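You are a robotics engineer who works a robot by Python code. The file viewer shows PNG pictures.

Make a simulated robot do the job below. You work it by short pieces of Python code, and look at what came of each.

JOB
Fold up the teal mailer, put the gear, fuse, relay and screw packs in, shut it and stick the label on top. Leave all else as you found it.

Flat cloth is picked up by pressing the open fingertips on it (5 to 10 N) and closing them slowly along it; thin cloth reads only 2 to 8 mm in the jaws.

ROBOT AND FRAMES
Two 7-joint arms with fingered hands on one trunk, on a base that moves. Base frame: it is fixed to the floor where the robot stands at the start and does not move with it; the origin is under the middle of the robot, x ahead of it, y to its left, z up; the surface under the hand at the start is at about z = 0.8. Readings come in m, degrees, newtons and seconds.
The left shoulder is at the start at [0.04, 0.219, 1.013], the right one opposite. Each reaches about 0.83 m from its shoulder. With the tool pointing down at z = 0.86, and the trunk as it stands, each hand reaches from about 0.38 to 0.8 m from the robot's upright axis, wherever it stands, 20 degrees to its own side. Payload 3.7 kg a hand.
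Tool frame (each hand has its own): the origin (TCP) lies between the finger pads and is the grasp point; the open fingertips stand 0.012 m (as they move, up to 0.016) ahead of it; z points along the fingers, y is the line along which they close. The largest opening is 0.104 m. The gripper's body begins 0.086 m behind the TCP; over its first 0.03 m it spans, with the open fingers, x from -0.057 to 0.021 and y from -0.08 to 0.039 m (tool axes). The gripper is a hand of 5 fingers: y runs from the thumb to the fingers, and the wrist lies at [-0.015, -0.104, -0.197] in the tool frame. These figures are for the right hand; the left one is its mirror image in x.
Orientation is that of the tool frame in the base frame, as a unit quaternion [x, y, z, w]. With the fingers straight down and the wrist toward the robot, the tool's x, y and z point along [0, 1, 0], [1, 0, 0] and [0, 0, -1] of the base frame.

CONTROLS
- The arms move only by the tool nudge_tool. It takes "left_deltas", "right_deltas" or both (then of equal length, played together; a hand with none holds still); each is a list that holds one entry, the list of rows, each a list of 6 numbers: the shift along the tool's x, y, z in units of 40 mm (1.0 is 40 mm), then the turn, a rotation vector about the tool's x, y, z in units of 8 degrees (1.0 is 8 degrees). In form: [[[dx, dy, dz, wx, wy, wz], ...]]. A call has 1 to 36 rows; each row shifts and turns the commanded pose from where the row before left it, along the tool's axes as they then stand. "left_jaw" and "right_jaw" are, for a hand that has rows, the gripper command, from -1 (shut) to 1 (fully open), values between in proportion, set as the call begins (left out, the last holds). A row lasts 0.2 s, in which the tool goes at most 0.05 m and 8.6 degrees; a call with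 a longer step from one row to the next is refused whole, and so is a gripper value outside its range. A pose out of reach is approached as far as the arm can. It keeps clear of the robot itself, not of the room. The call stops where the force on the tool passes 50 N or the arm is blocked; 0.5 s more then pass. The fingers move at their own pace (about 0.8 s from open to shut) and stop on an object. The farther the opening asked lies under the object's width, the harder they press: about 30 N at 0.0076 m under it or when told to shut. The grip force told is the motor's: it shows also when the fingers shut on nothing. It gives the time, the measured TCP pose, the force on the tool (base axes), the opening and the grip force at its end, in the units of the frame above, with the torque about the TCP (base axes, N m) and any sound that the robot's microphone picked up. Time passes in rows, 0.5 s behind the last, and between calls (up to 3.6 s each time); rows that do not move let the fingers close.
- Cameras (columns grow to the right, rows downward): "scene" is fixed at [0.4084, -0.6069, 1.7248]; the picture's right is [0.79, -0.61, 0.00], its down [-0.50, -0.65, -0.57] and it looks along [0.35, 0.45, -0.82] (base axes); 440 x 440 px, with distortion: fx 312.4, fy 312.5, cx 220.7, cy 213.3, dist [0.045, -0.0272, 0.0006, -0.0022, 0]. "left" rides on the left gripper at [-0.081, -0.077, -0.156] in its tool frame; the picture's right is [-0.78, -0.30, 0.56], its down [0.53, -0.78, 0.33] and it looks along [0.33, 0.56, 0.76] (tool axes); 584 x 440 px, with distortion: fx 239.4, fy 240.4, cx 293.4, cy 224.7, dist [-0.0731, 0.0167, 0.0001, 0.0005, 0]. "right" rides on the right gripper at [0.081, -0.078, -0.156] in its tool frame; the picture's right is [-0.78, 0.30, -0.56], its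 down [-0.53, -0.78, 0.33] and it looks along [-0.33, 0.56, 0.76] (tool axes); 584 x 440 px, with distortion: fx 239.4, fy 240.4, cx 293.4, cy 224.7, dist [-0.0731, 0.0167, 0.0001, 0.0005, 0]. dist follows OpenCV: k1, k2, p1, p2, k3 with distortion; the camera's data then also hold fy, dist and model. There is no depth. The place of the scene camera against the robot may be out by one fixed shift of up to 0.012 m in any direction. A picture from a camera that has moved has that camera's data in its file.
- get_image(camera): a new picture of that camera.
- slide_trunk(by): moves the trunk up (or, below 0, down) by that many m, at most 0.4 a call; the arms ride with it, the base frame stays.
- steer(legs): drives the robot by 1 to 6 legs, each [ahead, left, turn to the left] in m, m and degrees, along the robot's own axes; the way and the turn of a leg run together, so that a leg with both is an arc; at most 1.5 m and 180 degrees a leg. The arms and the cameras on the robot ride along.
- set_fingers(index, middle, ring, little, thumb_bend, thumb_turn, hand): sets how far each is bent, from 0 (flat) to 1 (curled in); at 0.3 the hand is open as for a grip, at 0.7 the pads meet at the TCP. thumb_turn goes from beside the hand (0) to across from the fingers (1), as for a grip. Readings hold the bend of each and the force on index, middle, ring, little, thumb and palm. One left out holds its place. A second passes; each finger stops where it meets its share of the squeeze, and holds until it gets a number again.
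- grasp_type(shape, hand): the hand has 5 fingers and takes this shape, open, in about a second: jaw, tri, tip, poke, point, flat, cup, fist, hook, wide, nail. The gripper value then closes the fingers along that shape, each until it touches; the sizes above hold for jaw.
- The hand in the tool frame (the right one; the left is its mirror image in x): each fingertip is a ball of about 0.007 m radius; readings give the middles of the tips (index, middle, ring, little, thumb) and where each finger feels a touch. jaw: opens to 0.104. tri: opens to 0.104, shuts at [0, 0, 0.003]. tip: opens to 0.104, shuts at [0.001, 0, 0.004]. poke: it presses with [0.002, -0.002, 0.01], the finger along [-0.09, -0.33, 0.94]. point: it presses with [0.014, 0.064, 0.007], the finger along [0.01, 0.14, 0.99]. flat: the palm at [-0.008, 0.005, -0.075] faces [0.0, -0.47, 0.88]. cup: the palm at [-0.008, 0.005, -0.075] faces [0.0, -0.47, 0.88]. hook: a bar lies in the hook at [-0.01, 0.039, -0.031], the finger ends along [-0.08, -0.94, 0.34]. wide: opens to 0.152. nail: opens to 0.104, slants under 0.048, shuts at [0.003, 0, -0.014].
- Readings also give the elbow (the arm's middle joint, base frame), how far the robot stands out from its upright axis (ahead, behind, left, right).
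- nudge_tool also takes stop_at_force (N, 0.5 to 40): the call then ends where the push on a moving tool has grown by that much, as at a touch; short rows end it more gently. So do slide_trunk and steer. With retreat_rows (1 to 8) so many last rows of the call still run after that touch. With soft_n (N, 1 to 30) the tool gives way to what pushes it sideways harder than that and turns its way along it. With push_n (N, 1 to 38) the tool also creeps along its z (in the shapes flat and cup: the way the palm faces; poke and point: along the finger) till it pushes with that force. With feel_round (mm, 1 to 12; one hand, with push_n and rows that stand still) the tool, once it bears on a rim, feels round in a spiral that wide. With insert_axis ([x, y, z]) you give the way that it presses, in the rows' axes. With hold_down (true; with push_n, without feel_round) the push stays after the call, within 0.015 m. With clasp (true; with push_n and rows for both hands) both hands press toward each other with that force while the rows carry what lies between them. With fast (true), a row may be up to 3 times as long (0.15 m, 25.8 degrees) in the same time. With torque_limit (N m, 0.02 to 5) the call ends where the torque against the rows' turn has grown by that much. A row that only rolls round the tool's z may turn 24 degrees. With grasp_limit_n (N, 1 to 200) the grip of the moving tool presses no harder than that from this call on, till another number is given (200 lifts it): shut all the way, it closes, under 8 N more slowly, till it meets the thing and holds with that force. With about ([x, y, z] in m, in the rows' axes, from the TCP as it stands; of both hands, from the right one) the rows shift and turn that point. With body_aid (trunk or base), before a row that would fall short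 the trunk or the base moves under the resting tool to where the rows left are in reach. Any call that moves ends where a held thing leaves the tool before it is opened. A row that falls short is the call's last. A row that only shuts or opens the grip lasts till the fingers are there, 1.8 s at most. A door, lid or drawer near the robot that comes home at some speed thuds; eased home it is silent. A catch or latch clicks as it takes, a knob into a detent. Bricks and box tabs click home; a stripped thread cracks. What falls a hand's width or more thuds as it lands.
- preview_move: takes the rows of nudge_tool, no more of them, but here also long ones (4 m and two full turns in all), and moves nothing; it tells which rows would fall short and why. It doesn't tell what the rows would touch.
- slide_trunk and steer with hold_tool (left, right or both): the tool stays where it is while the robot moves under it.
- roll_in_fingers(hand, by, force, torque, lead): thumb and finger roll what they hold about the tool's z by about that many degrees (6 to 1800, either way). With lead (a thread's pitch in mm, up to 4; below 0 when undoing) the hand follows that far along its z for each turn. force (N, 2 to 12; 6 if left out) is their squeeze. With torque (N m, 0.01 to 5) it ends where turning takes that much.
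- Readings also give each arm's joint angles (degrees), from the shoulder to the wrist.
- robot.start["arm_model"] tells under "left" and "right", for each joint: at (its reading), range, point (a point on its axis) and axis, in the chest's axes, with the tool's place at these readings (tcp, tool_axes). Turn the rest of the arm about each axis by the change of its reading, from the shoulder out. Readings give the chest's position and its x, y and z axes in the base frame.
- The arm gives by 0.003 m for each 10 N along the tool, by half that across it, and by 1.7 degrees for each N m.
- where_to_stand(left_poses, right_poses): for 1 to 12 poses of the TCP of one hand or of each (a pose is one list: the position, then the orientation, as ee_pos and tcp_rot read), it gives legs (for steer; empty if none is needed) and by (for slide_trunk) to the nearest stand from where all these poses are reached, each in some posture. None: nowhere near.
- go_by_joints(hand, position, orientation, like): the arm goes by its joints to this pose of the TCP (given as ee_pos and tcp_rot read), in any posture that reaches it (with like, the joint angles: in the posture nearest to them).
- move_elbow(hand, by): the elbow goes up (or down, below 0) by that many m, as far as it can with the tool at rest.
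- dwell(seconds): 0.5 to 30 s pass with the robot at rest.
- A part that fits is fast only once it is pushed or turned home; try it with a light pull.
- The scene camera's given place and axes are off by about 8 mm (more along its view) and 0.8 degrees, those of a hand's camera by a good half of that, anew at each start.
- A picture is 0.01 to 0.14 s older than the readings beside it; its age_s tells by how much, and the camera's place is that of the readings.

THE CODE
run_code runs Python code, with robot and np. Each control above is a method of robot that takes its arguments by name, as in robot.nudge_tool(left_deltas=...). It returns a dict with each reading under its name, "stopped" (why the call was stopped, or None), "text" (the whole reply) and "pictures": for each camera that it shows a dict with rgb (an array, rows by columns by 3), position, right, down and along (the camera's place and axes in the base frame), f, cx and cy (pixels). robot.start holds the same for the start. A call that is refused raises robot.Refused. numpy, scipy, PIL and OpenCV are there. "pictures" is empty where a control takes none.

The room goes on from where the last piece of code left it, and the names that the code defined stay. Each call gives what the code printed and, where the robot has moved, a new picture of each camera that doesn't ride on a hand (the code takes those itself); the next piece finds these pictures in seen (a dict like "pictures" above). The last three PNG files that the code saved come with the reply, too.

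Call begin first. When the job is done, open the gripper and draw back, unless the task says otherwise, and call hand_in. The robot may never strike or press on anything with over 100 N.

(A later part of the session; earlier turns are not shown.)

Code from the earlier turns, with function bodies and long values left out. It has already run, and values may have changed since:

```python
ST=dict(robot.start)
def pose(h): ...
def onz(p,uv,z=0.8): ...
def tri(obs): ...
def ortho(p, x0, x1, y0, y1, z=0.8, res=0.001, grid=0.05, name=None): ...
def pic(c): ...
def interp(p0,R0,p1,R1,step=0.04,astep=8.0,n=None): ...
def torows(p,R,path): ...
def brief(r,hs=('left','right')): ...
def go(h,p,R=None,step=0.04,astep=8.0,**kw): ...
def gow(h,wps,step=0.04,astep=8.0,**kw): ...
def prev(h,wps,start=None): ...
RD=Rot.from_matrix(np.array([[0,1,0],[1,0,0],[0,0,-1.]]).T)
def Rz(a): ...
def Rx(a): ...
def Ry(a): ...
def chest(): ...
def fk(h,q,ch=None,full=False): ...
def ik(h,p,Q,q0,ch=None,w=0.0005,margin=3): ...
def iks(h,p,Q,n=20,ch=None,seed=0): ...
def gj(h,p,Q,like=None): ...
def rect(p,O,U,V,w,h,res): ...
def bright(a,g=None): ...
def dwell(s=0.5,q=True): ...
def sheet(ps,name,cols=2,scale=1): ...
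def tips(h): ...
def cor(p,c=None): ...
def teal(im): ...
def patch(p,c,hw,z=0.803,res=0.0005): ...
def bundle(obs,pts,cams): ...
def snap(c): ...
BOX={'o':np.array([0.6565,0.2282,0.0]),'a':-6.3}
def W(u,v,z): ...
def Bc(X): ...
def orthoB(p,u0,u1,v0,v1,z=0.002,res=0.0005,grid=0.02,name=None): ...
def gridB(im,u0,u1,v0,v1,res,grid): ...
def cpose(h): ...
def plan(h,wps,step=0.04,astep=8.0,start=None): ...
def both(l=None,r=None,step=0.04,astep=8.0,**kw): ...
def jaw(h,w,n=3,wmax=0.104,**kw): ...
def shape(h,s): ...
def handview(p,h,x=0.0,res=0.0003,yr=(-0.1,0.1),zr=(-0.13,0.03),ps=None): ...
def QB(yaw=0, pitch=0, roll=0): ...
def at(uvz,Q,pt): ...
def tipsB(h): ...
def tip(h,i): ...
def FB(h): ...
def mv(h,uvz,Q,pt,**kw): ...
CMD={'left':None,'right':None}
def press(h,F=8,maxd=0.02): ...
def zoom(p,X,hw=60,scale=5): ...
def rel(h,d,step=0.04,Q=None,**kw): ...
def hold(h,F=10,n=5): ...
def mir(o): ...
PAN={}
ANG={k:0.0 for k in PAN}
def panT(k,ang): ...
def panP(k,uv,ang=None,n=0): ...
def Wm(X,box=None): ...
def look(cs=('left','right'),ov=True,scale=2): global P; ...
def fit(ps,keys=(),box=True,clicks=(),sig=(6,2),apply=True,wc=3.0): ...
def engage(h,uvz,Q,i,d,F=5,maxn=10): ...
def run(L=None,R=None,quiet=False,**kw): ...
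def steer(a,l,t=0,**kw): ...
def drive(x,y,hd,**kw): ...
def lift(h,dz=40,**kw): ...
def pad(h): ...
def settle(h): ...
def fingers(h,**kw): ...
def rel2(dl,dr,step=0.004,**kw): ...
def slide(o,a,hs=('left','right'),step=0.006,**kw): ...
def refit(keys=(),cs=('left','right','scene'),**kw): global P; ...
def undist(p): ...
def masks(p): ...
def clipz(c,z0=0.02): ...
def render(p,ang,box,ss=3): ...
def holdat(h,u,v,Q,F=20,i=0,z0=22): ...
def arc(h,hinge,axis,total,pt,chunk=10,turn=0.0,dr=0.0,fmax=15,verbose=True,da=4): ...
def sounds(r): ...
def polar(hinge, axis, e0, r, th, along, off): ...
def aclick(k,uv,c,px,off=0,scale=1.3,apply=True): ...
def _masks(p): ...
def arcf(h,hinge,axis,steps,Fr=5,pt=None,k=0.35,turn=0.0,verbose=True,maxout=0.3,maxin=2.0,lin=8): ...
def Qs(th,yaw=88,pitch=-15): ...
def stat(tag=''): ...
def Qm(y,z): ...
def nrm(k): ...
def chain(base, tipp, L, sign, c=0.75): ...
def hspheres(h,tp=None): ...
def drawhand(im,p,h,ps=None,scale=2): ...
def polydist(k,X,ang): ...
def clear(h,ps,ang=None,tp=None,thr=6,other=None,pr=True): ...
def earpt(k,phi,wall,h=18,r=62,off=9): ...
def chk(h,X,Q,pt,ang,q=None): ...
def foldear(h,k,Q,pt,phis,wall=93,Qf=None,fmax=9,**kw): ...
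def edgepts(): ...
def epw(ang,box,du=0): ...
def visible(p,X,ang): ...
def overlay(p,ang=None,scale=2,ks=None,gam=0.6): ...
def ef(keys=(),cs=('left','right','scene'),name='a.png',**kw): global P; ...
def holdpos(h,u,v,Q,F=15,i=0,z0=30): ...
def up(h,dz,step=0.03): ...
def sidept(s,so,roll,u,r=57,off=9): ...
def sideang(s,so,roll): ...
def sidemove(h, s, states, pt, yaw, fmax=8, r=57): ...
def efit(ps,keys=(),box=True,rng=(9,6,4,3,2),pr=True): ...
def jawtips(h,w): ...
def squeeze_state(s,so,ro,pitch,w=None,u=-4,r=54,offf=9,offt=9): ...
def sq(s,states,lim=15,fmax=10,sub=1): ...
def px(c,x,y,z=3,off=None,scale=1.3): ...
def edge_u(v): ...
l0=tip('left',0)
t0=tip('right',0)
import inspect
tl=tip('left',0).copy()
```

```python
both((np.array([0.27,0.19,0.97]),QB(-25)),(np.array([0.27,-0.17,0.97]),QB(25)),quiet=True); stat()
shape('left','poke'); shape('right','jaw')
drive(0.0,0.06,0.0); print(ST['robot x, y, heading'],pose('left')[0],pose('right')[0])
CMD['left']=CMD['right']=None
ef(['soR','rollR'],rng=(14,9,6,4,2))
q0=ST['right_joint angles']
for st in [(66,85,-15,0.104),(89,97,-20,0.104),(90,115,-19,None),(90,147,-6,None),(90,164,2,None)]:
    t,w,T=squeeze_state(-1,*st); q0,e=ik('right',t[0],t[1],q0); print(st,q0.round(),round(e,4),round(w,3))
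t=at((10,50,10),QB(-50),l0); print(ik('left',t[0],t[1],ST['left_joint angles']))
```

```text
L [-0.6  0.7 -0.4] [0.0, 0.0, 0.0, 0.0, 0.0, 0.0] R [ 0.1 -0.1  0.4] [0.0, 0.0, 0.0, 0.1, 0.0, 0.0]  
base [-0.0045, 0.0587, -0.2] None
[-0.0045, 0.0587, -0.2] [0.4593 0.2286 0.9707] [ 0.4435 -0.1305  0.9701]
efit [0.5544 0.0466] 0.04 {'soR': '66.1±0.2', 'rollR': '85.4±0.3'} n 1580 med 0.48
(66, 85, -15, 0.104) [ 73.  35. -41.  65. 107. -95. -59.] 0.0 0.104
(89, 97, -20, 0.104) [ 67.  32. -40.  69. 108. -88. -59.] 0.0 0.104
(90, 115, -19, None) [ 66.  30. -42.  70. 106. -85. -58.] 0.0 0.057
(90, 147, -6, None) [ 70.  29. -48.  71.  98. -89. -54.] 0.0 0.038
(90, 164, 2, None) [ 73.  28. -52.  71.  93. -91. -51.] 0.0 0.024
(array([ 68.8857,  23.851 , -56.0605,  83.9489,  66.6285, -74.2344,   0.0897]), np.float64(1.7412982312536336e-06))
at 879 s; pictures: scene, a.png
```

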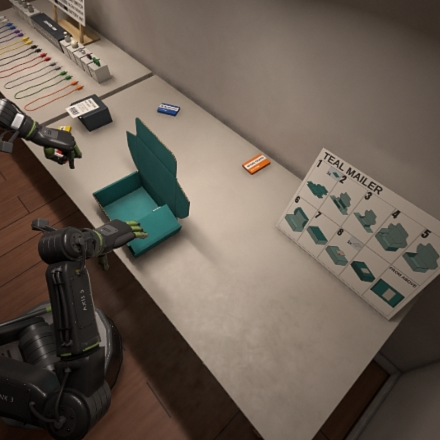

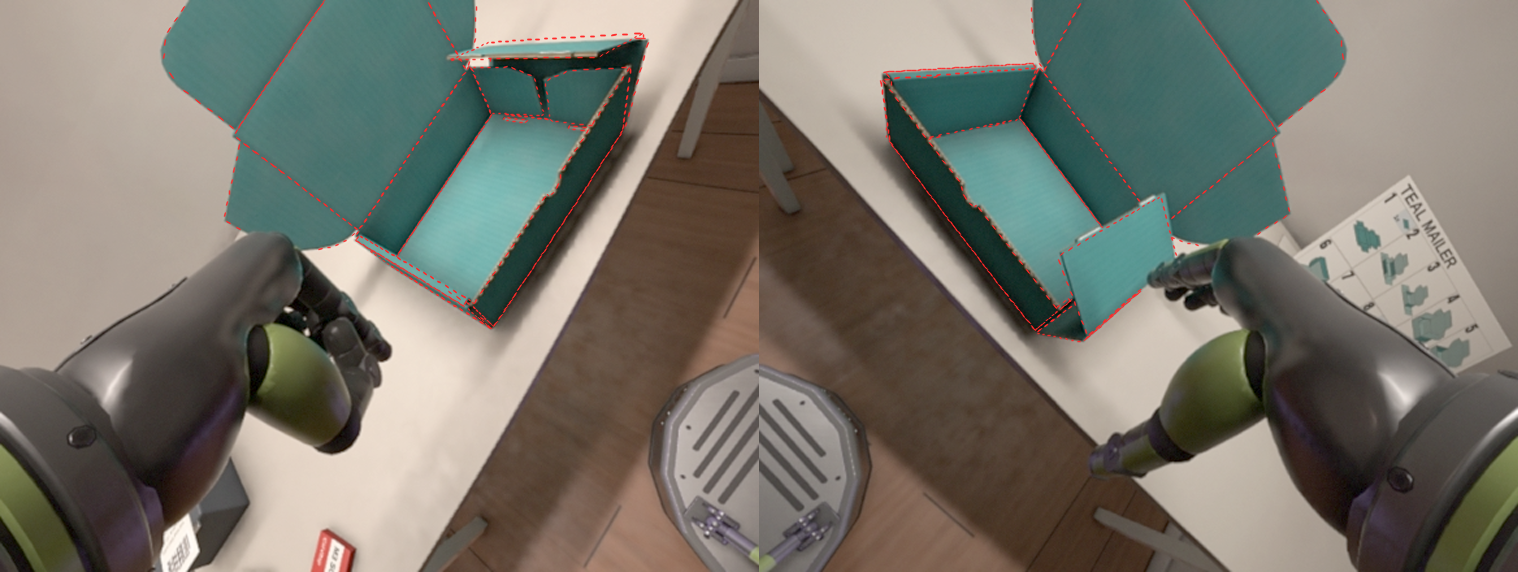

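```python
mv('left',(5,50,130),QB(-50),l0,quiet=True); stat()
holdpos('left',10,50,QB(-50),15)
t,w,T=squeeze_state(-1,66,85,-15,0.104,offf=14)
go('right',t[0]+[0,0,0.07],t[1],quiet=True,right_jaw=1.0); stat()
print(tipsB('right').round())
ef(['soR','rollR'],rng=(6,4,2))
```

```text
L [ 0.1 -0.7  0.2] [0.1, 0.0, 0.0, 0.0, 0.1, 0.0] R [ 0.3  0.6 -0.3] [0.1, 0.2, 0.1, 0.0, 0.0, 0.0]  
hold [13.7 50.8  8.9] [-0.3 -1.4 13.6]
 L [-3.1  0.7 15.7] [15.1, 0.0, 0.0, 0.1, 0.0, 0.0] R [-0.2  0.  -0.4] [0.0, 0.0, 0.1, 0.0, 0.0, 0.0]  
[[ -20. -115.  190.]
 [  -4. -114.  189.]
 [  14. -115.  192.]
 [  28. -122.  210.]
 [ -15. -229.  161.]]
efit [0.5541 0.0468] 0.09 {'soR': '62.0±0.2', 'rollR': '87.9±0.3'} n 959 med 0.49
at 897 s; pictures: scene, a.png
```

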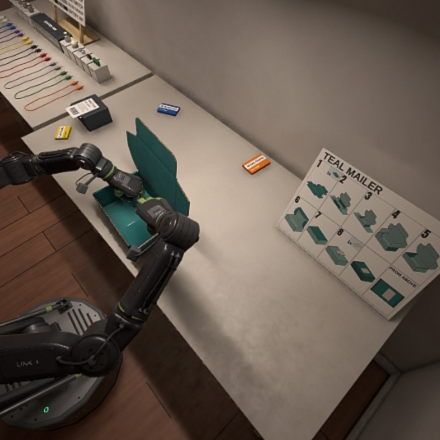

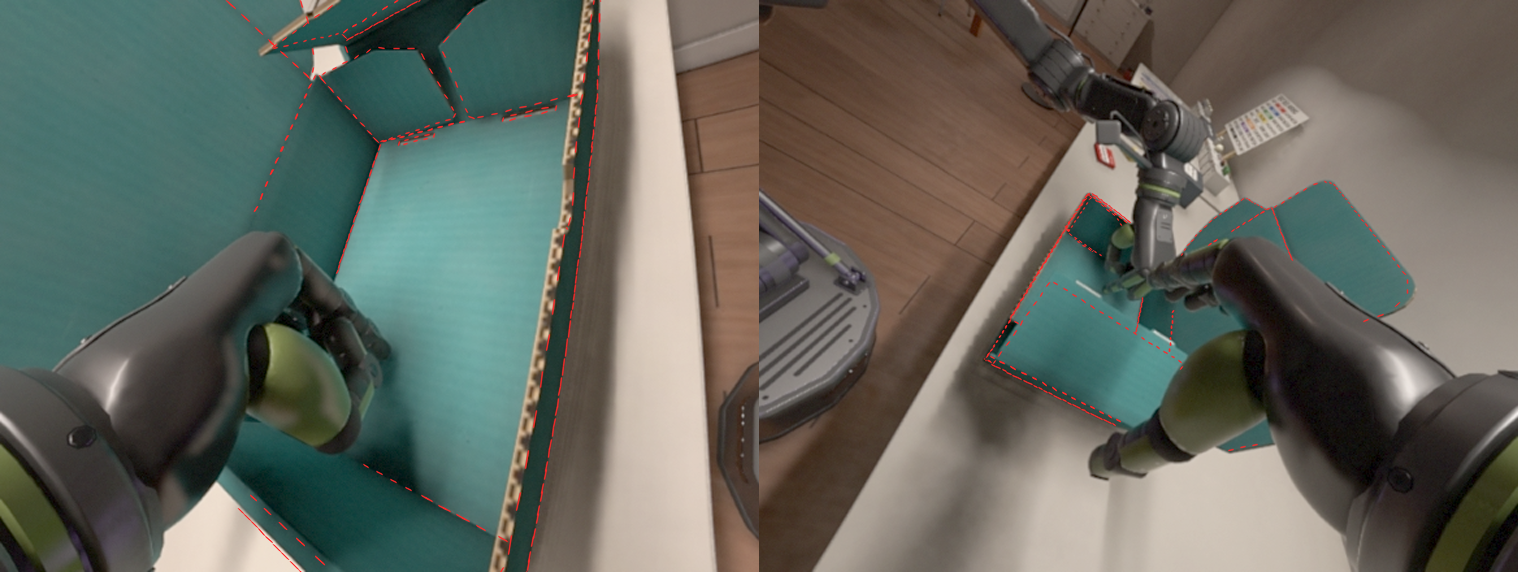

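```python
go('right',t[0],t[1],quiet=True,step=0.015); stat()
ok=sq(-1,[(70,88,-16,0.104),(80,92,-18,0.104),(89,97,-20,0.104),(90,110,-20,0.085),(90,112,-20,0.066),(90,115,-19,None)])
print(ok,tipsB('right').round())
ANG['soR']=88; ANG['stR']=ANG['siR']=57
ef(['soR','rollR'],rng=(9,6,4,2))
```

```text
L [ 1.2 -2.   7.6] [8.2, 0.1, 0.0, 0.0, 0.0, 0.0] R [-1.2 -0.7 -1. ] [0.0, 0.0, 0.1, 0.1, 0.0, 0.0]  
(70, 88) w 0.104/0.097  L [-1.3  0.  10.7] [9.7, 0.1, 0.1, 0.0, 0.0, 0.1] R [ 0.7 -0.1  0.6] [0.0, 0.2, 0.1, 0.1, 0.0, 0.0]  
(80, 92) w 0.104/0.097  L [-2.4  1.5  9.6] [10.0, 0.0, 0.0, 0.0, 0.0, 0.0] R [-0.5  0.1  0.3] [0.0, 0.4, 0.0, 0.0, 0.0, 0.1]  
(89, 97) w 0.104/0.097  L [-0.5  0.5 10.2] [10.2, 0.1, 0.0, 0.1, 0.0, 0.1] R [0.5 0.2 0.4] [0.0, 0.7, 0.0, 0.2, 0.0, 0.0]  
(90, 110) w 0.085/0.085  L [-1.3  1.1 10.3] [10.2, 0.0, 0.0, 0.1, 0.1, 0.1] R [-0.5 -0.2  0.9] [0.4, 0.6, 0.0, 0.0, 0.1, 0.0]  
(90, 112) w 0.066/0.070  L [-1.5 -0.8  9.4] [9.3, 0.0, 0.0, 0.0, 0.0, 0.0] R [0.2 0.9 1.2] [1.2, 0.0, 0.0, 0.0, 0.0, 0.0]  
(90, 115) w 0.057/0.061  L [-1.5  1.4  9. ] [9.2, 0.0, 0.1, 0.0, 0.0, 0.0] R [-1.  -2.   1.5] [2.0, 0.4, 0.0, 0.1, 3.8, 0.0]  
True [[ -21.  -64.   71.]
 [  -4.  -62.   72.]
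 [  12.  -68.   74.]
 [  27.  -71.   86.]
 [ -15. -136.   48.]]
efit [0.5511 0.0504] -0.22 {'soR': '84.5±0.2', 'rollR': '118.4±0.5'} n 879 med 0.52
at 910 s; pictures: scene, a.png
```

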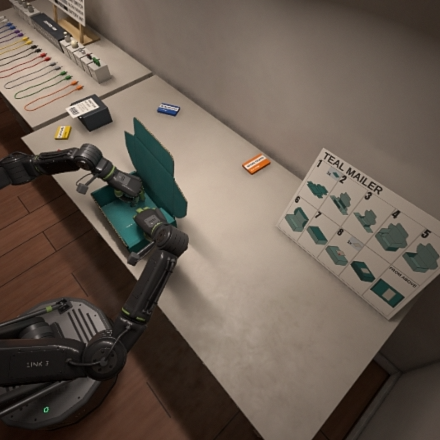

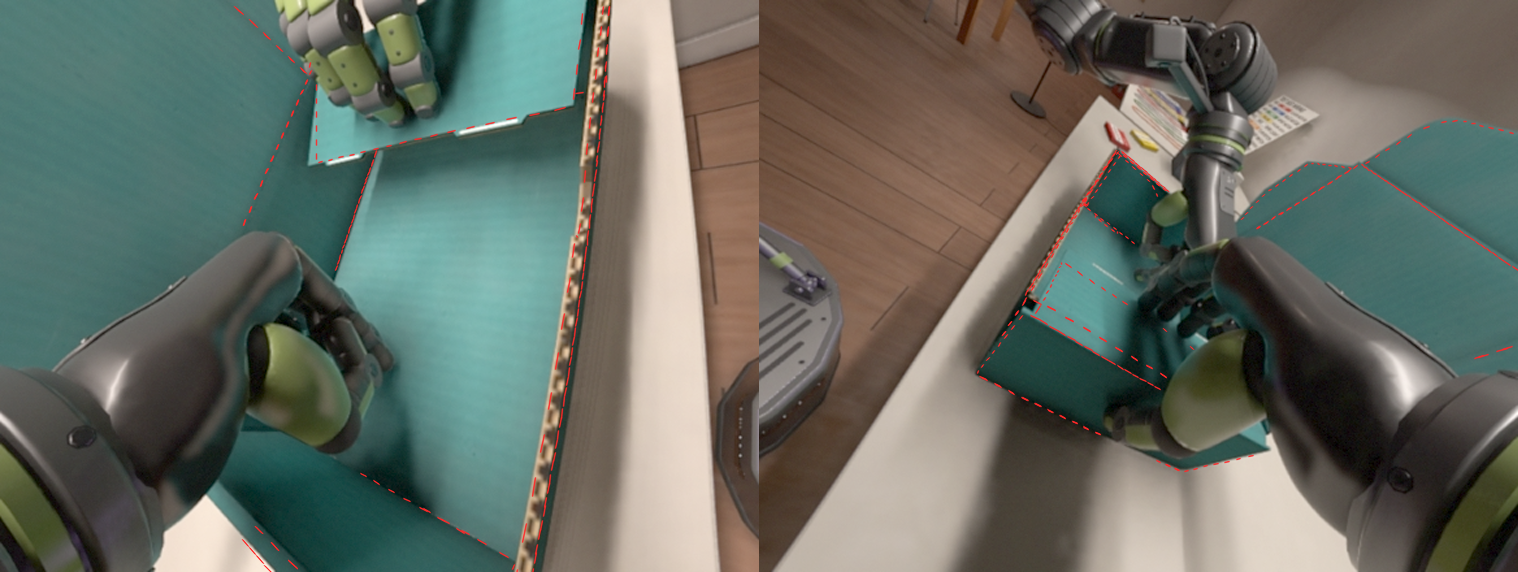

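```python
rel('left',(0,0,-1.2),quiet=True)
ok=sq(-1,[(90,128,-14,None),(90,138,-10,None),(90,147,-6,None),(90,156,-2,None),(90,164,2,None)],lim=20)
print(ok,tipsB('right').round())
ANG['soR']=89; ANG['stR']=ANG['siR']=81
ef(['soR','rollR'],rng=(9,6,4,2))
```

```text
(90, 128) w 0.050/0.055  L [1.  0.  8.9] [9.7, 0.1, 0.0, 0.0, 0.1, 0.1] R [ 1.4 -1.8  2.6] [1.3, 0.0, 0.0, 0.0, 3.0, 0.0]  
(90, 138) w 0.044/0.042  L [1.  0.7 8. ] [8.5, 0.0, 0.0, 0.0, 0.0, 0.1] R [-0.8 -4.7  3.9] [2.8, 0.1, 0.1, 0.1, 8.5, 0.0]  
(90, 147) w 0.038/0.036  L [2.4 1.8 7.9] [8.2, 0.0, 0.0, 0.0, 0.0, 0.0] R [ 0.2 -7.   4.8] [3.2, 0.0, 0.0, 0.1, 10.0, 0.0]  
(90, 156) w 0.031/0.031  L [0.7 2.5 8.1] [7.9, 0.0, 0.0, 0.1, 0.0, 0.0] R [-0.1 -6.1  3.1] [5.4, 0.0, 0.1, 0.0, 11.0, 0.0]  
(90, 164) w 0.024/0.027  L [-0.6  1.7  8.2] [8.4, 0.0, 0.0, 0.0, 0.1, 0.1] R [-1.1 -0.3  6. ] [10.1, 1.7, 1.9, 0.1, 12.5, 0.0]  
True [[ -21.  -95.   37.]
 [  -3.  -93.   37.]
 [  14.  -94.   39.]
 [  28.  -94.   53.]
 [ -16. -127.   40.]]
efit [0.549  0.0562] -0.48 {'soR': '85.4±0.2', 'rollR': '157.3±1.4'} n 693 med 0.51
at 915 s; pictures: scene, a.png
```

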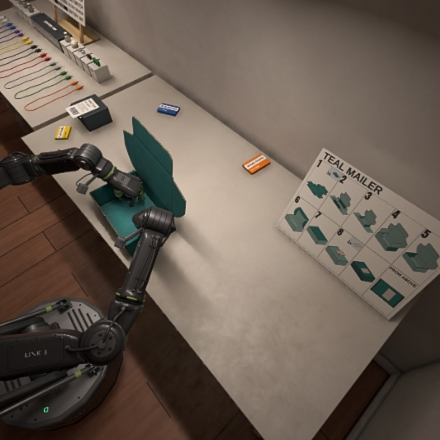

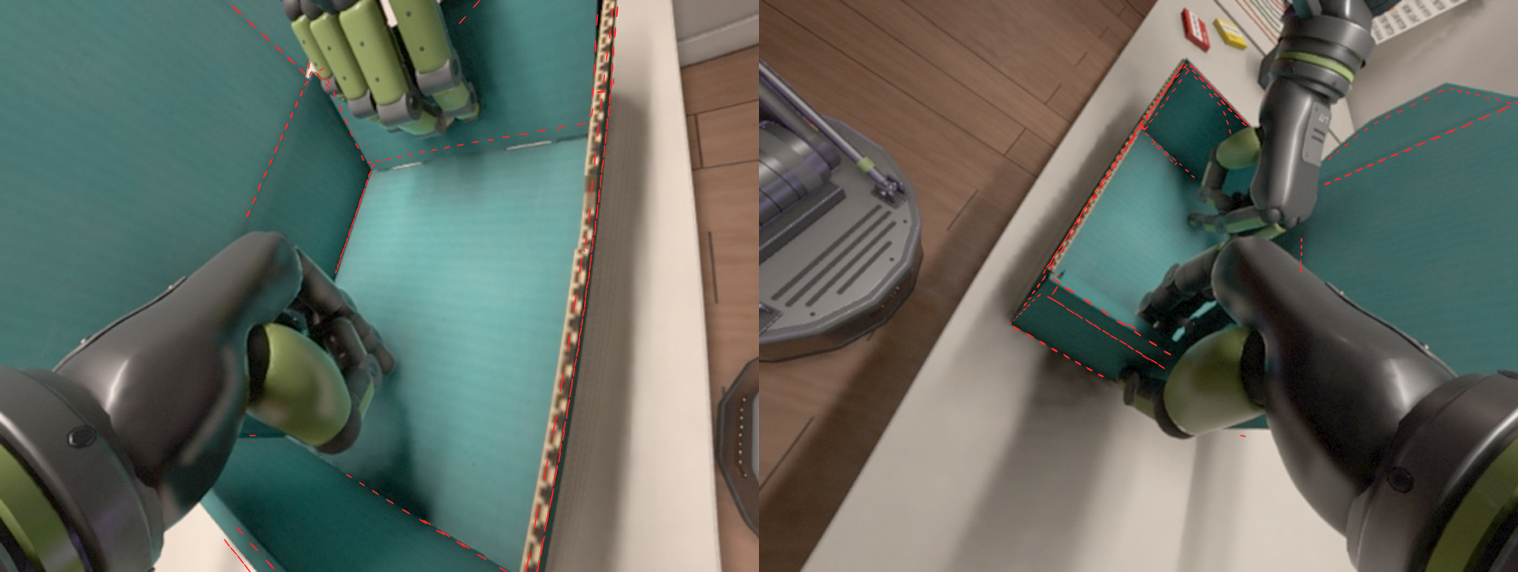

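```python
print(tipsB('right').round(1))
p,Q=cpose('right'); th=p+Q.apply(tip('right',4))
Rr=Rz(BOX['a'])*Rx(4)*Rz(-BOX['a'])
p2=th+Rr.apply(p-th)+Rz(BOX['a']).apply([0,-0.006,0.002]); Q2=Rr*Q
run(R=interp(p,Q,p2,Q2,n=5),right_jaw=2*0.006/0.104-1,grasp_limit_n=30,quiet=True); stat(); print(ST['right_width'],tipsB('right').round(1))
ANG['soR']=89; ANG['stR']=ANG['siR']=86
ef(['soR','rollR'],rng=(6,4,2))
```

```text
[[ -18.6 -100.9   37.1]
 [  -0.8  -98.8   37.4]
 [  16.1 -100.    39.1]
 [  30.   -99.8   53.1]
 [ -13.5 -132.8   40. ]]
 L [-0.9  0.5  9.1] [8.8, 0.0, 0.1, 0.0, 0.0, 0.0] R [2.3 3.5 3.1] [17.0, 5.6, 3.1, 0.1, 23.2, 0.0]  
0.0205 [[ -18.2 -104.1   38.2]
 [  -1.4 -103.7   38.8]
 [  13.9 -104.    41.5]
 [  29.9 -105.3   54.6]
 [ -12.  -134.1   39.1]]
efit [0.5487 0.0547] -0.7 {'soR': '89.5±0.2', 'rollR': '157.7±0.7'} n 761 med 0.52
at 916 s; pictures: scene, a.png
```

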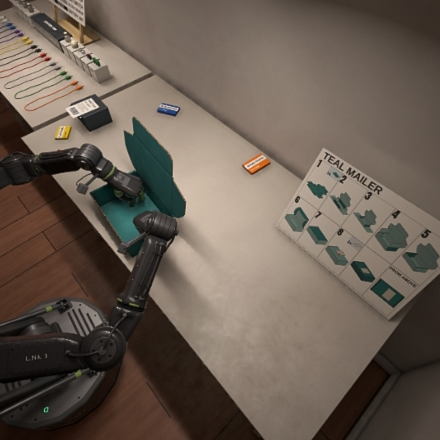

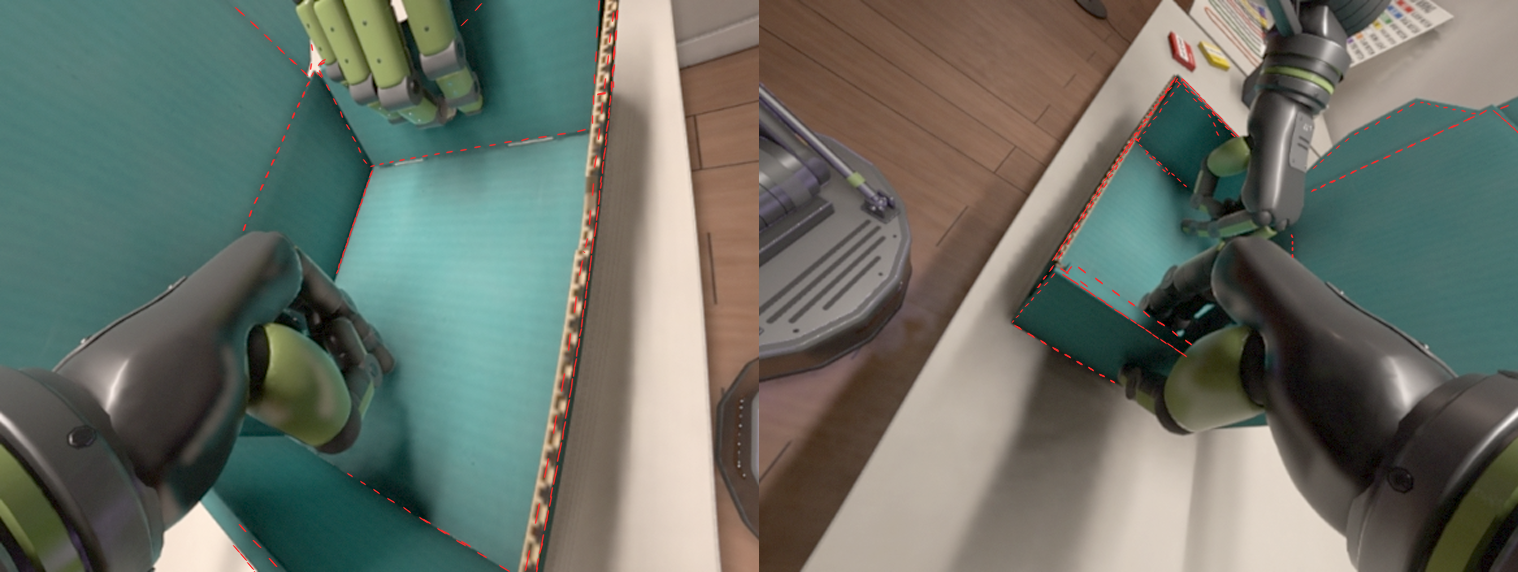

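```python
def pitchth(d,off=(0,0,0),n=4,**kw):
    p,Q=cpose('right'); th=p+Q.apply(tip('right',4))
    Rr=Rz(BOX['a'])*Rx(d)*Rz(-BOX['a'])
    p2=th+Rr.apply(p-th)+Rz(BOX['a']).apply(np.array(off)/1000); Q2=Rr*Q
    ST['heard']=''
    r=run(R=interp(p,Q,p2,Q2,n=n)+[(p2,Q2)]*2,quiet=True,**kw); stat(); print(r.get('heard'),ST['right_width'],tipsB('right').round(1)[[0,1,4]])
pitchth(4,(0,-1,1))
```

```text
L [-1.5  0.5 10. ] [9.4, 0.0, 0.1, 0.1, 0.0, 0.1] R [-1.4  1.9  0.5] [14.7, 5.2, 1.8, 0.7, 21.1, 0.0]  
None 0.017 [[ -14.8 -107.9   39. ]
 [  -0.9 -108.    41.4]
 [ -11.3 -133.6   39.3]]
at 918 s; pictures: scene
```

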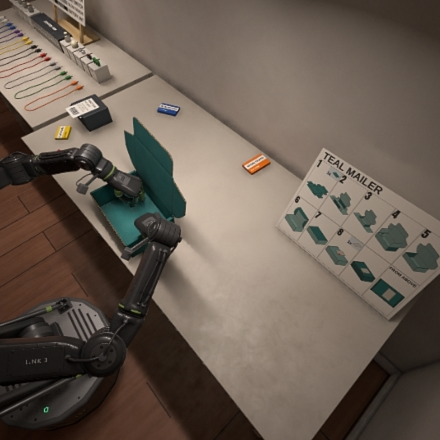

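```python
pitchth(3,(0,-1,0.5),right_jaw=-1.0,grasp_limit_n=40)
ANG['soR']=89.5; ANG['stR']=ANG['siR']=87
ef(['soR','rollR'],rng=(6,4,2))
```

```text
L [-0.5  1.3  9.3] [9.4, 0.0, 0.1, 0.0, 0.0, 0.1] R [-0.5 -0.6  0.3] [12.1, 4.6, 3.0, 2.6, 22.8, 0.1]  
None 0.0116 [[ -19.  -113.7   39.6]
 [  -2.4 -112.4   41.1]
 [ -11.8 -133.3   39.3]]
efit [0.5483 0.0553] -1.1 {'soR': '91.0±0.2', 'rollR': '177.9±0.3'} n 845 med 0.5
at 920 s; pictures: scene, a.png
```

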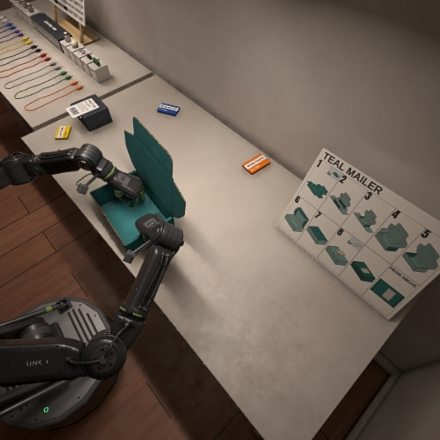

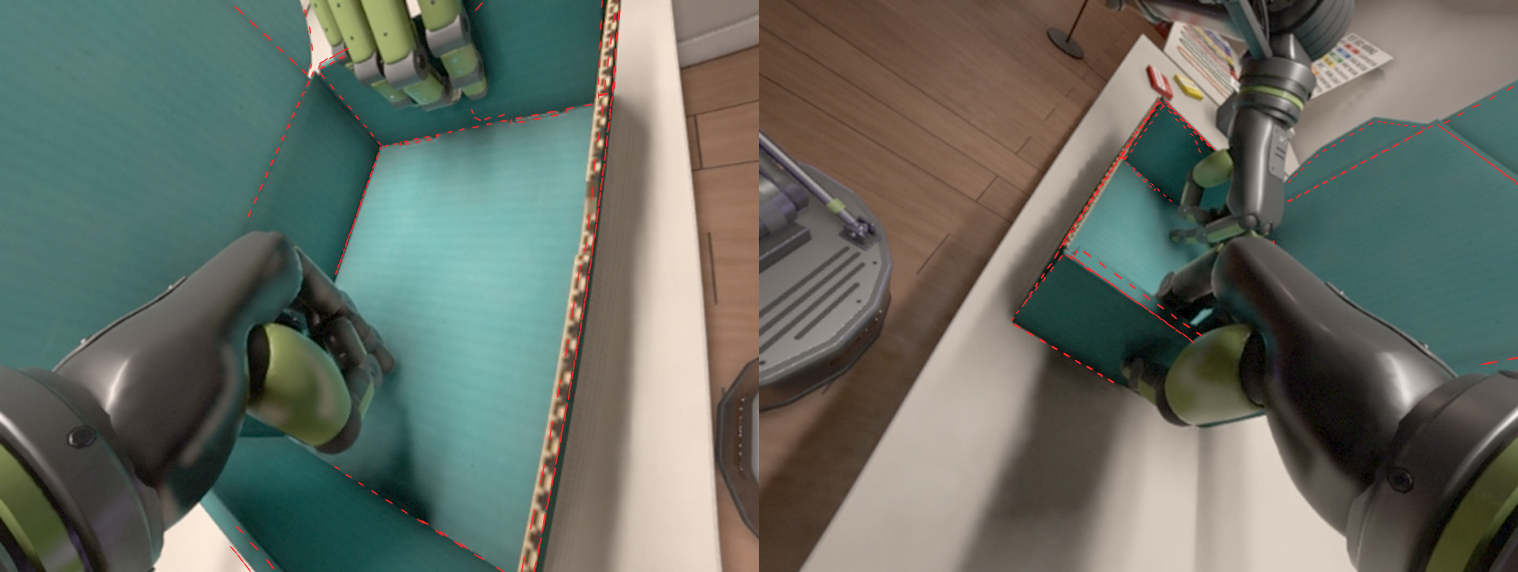

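```python
ST['heard']=''
p,Q=cpose('right')
r=run(R=interp(p,Q,p+[0,0,-0.0015],Q,n=2)+[(p+[0,0,-0.0015],Q)]*2,quiet=True); stat(); print(r.get('heard'))
r=jaw('right',0.03,n=5,quiet=True); stat(); print(r.get('heard'),ST['right_width'])
r=dwell(1.0); print(r.get('heard'))
ef(['soR','rollR'],rng=(6,4,2))
```

```text
L [-0.9 -0.1 10.2] [9.8, 0.0, 0.0, 0.0, 0.0, 0.0] R [-1.1 -0.1  0.7] [12.8, 4.8, 4.4, 2.7, 24.3, 0.0]  
None
 L [-1.2  0.7 10.5] [9.8, 0.0, 0.0, 0.0, 0.0, 0.1] R [-0.1  0.2  0.4] [0.0, 0.0, 0.1, 0.0, 0.0, 0.0]  heard: click, click, click, click
click, click, click, click 0.0295
None
efit [0.5486 0.055 ] -0.97 {'soR': '90.8±0.3', 'rollR': '176.3±0.3'} n 866 med 0.5
at 924 s; pictures: scene, a.png
```

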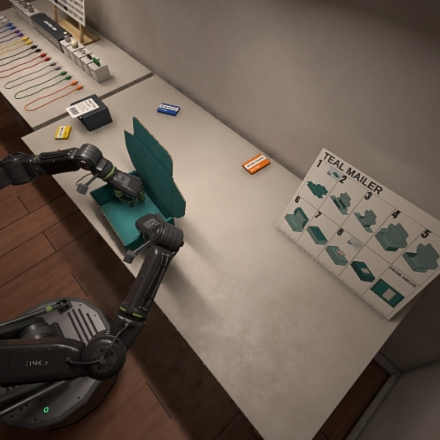

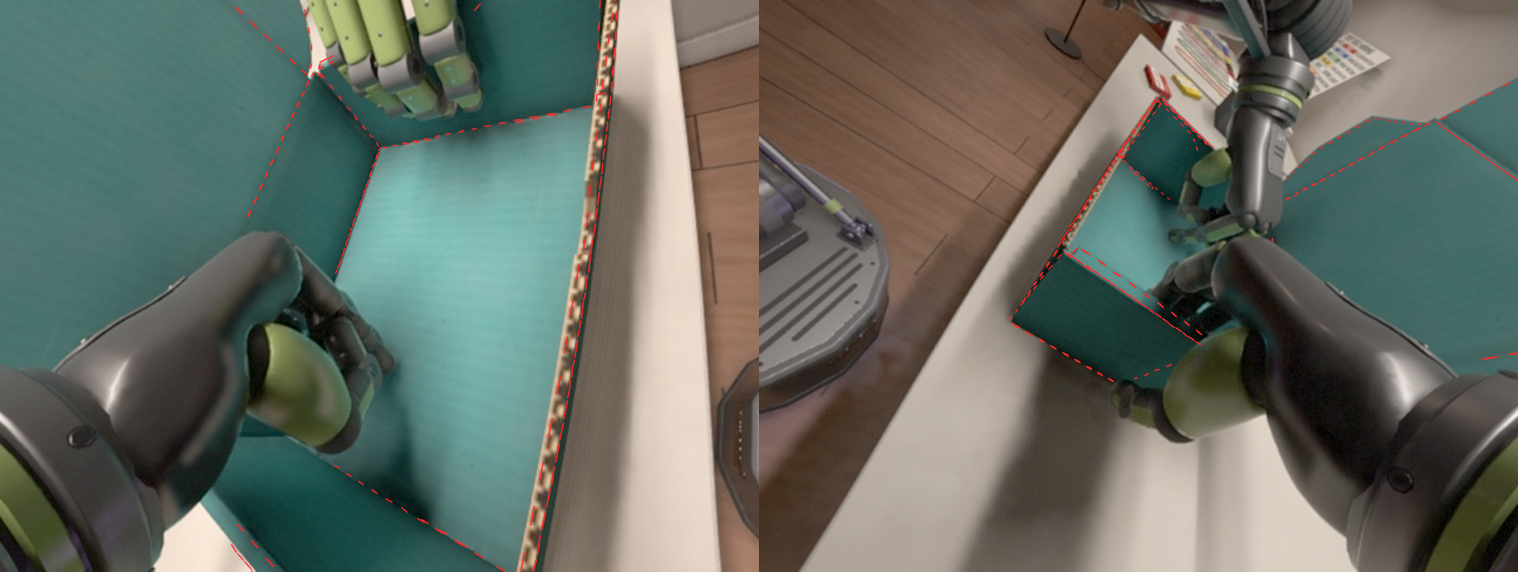

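```python
jaw('right',0.05,n=3,quiet=True,grasp_limit_n=200)
rel('right',(0,0,60),step=0.015,quiet=True); stat(); rel('right',(0,-20,50),quiet=True)
rel('left',(0,0,15),step=0.005,quiet=True); rel('left',(-10,0,125),quiet=True); stat()
both((np.array([0.46,0.23,0.99]),QB(-25)),(np.array([0.46,-0.12,0.99]),QB(25)),quiet=True); stat()
ef(['soR','rollR','soL','rollL','front','back','lid'],rng=(6,4,2))
look(ov=False)
```

```text
L [-0.6  0.8  9.9] [9.6, 0.1, 0.1, 0.0, 0.0, 0.0] R [-0.6 -0.1  1.8] [0.0, 0.1, 0.1, 0.0, 0.0, 0.0]  
 L [-0.8  0.4  0. ] [0.0, 0.0, 0.0, 0.1, 0.0, 0.1] R [0.7 0.4 0.2] [0.0, 0.0, 0.1, 0.0, 0.1, 0.0]  
 L [-0.7  0.1  0. ] [0.0, 0.1, 0.1, 0.0, 0.0, 0.0] R [ 0.4  0.  -0.1] [0.0, 0.1, 0.0, 0.0, 0.1, 0.1]  
efit [0.5483 0.0557] -0.38 {'soR': '89.2±0.2', 'rollR': '178.6±0.4', 'soL': '89.0±0.2', 'rollL': '177.7±0.4', 'front': '87.5±0.2', 'back': '84.9±0.3', 'lid': '-4.2±0.4'} n 1613 med 0.49
at 933 s; pictures: scene, a.png, left.png, right.png
```

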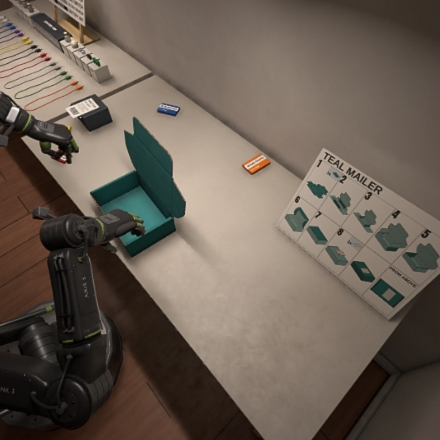

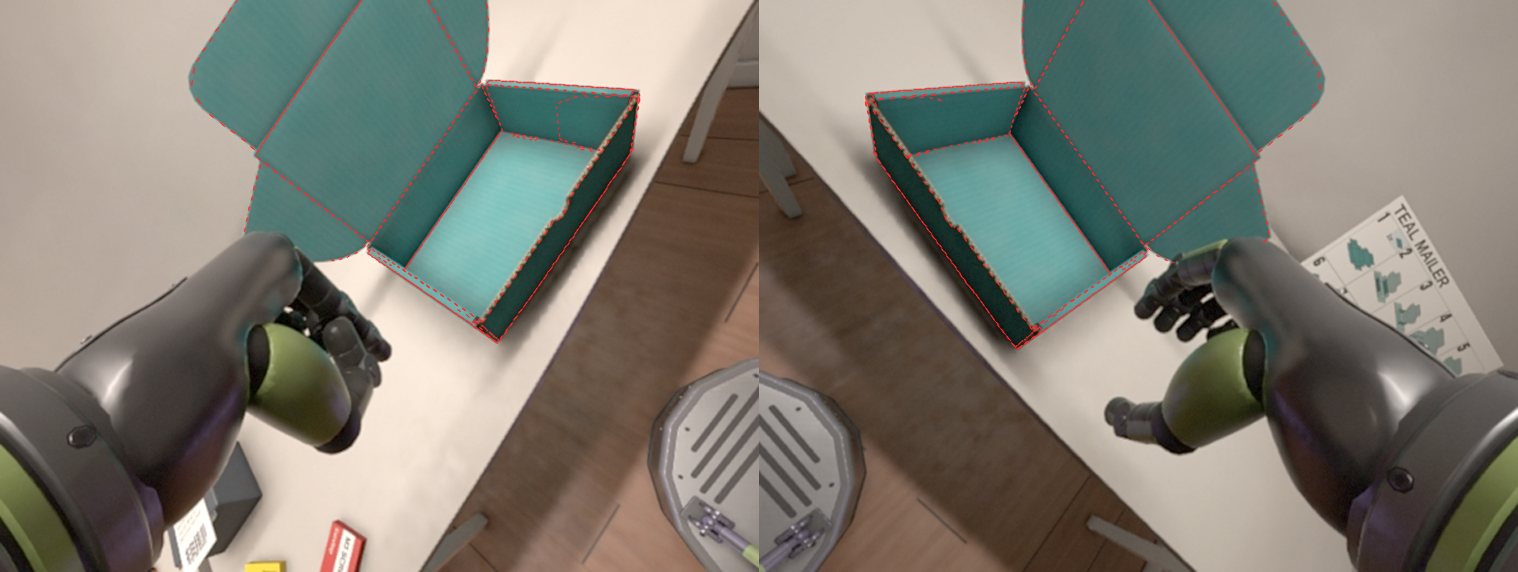

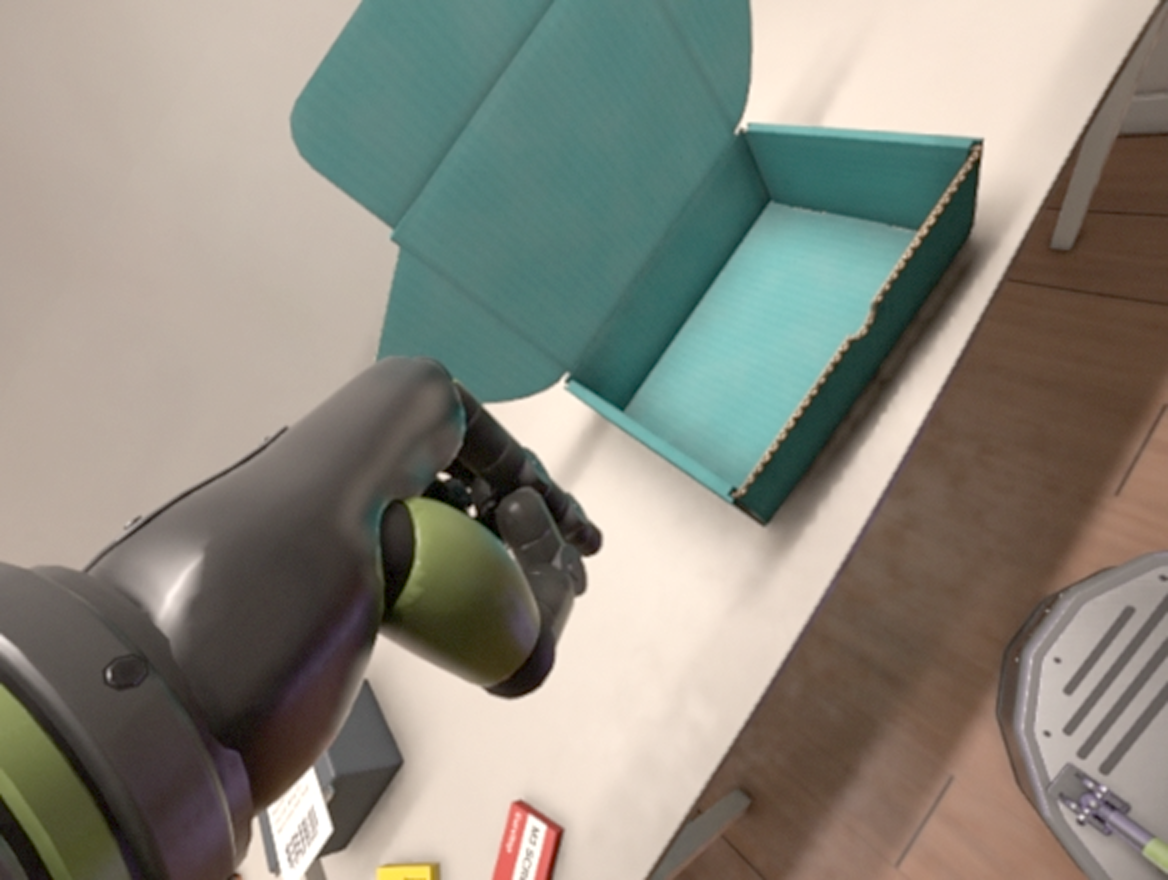

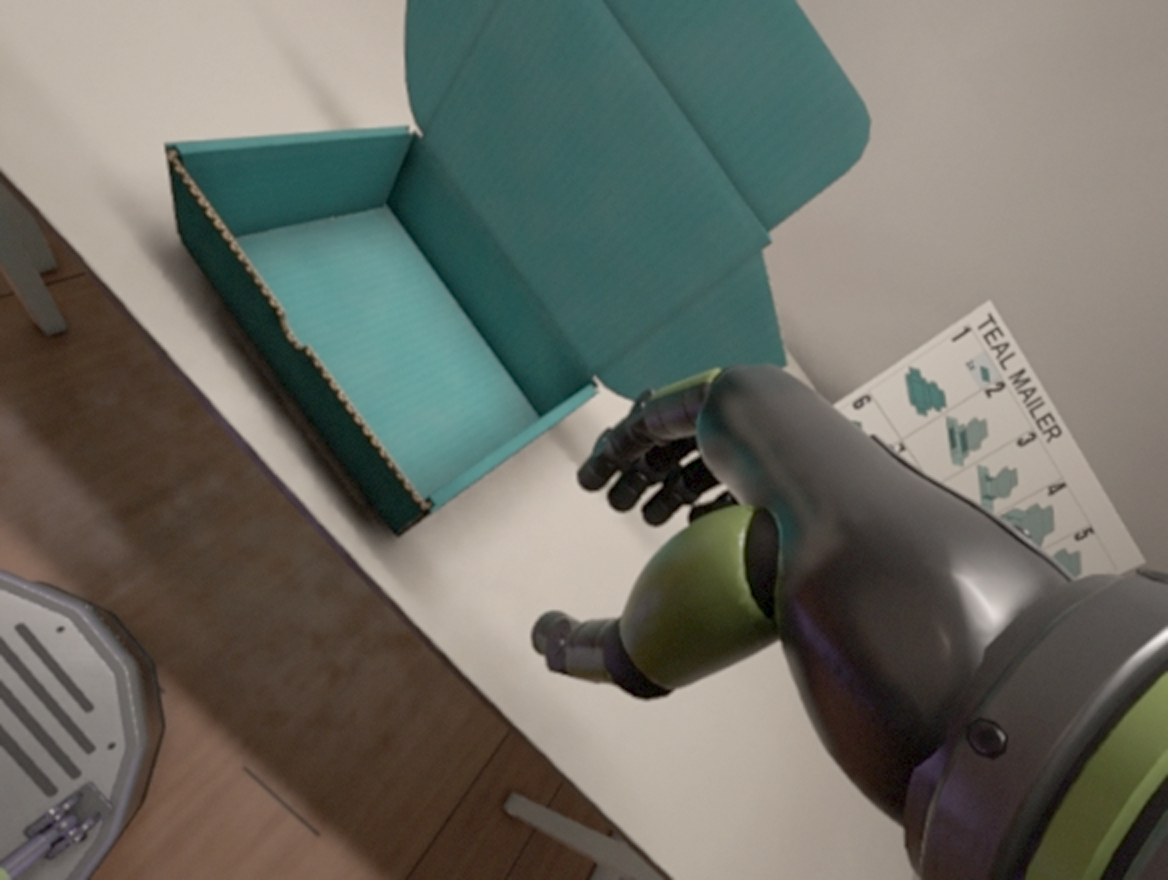

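```python
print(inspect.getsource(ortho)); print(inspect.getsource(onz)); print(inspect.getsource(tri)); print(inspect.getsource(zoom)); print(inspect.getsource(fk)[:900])
shape('left','jaw')
both((np.array([0.42,0.47,0.99]),Rz(25)*RD),(np.array([0.58,-0.27,0.99]),Rz(15)*Ry(-10)*RD),quiet=True); stat()
look(ov=False); print(ST['stands out'])
```

```text
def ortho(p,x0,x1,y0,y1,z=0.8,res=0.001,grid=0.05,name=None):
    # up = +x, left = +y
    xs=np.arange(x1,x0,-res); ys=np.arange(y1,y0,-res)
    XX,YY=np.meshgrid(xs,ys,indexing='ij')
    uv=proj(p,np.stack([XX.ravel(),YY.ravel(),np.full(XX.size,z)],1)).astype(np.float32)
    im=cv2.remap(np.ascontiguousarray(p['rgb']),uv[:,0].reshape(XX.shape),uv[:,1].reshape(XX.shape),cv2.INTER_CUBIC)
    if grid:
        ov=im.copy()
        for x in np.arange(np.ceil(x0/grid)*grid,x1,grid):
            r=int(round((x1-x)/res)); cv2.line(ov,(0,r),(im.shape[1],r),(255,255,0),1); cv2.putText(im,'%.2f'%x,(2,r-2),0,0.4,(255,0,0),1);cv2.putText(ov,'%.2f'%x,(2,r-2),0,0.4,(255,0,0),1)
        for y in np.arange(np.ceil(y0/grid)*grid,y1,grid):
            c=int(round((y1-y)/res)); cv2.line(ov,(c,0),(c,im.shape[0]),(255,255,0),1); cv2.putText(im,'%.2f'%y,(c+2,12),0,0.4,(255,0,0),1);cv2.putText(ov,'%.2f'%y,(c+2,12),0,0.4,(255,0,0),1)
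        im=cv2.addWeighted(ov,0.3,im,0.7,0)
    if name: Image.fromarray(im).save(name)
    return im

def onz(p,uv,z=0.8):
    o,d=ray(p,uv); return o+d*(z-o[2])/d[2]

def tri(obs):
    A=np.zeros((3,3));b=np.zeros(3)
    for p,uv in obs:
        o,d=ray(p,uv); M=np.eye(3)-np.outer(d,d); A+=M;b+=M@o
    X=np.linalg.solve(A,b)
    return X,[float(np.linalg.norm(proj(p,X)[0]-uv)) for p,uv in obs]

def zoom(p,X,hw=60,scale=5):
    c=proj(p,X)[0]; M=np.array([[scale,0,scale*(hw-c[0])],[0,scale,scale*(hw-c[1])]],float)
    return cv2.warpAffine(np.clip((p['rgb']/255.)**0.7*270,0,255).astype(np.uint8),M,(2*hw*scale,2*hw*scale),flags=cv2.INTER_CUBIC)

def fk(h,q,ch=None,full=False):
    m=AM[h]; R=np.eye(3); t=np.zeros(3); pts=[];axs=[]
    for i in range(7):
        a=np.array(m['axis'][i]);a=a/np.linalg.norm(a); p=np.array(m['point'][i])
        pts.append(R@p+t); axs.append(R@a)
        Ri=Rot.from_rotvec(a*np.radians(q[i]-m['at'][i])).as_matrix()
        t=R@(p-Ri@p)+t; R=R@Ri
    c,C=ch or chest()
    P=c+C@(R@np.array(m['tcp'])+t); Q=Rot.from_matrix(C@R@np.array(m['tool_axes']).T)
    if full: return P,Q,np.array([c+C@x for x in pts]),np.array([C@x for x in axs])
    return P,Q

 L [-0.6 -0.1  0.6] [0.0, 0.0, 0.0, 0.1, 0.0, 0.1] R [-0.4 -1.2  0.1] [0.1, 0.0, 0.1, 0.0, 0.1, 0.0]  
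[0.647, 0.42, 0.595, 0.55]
at 936 s; pictures: scene, left.png, right.png
```

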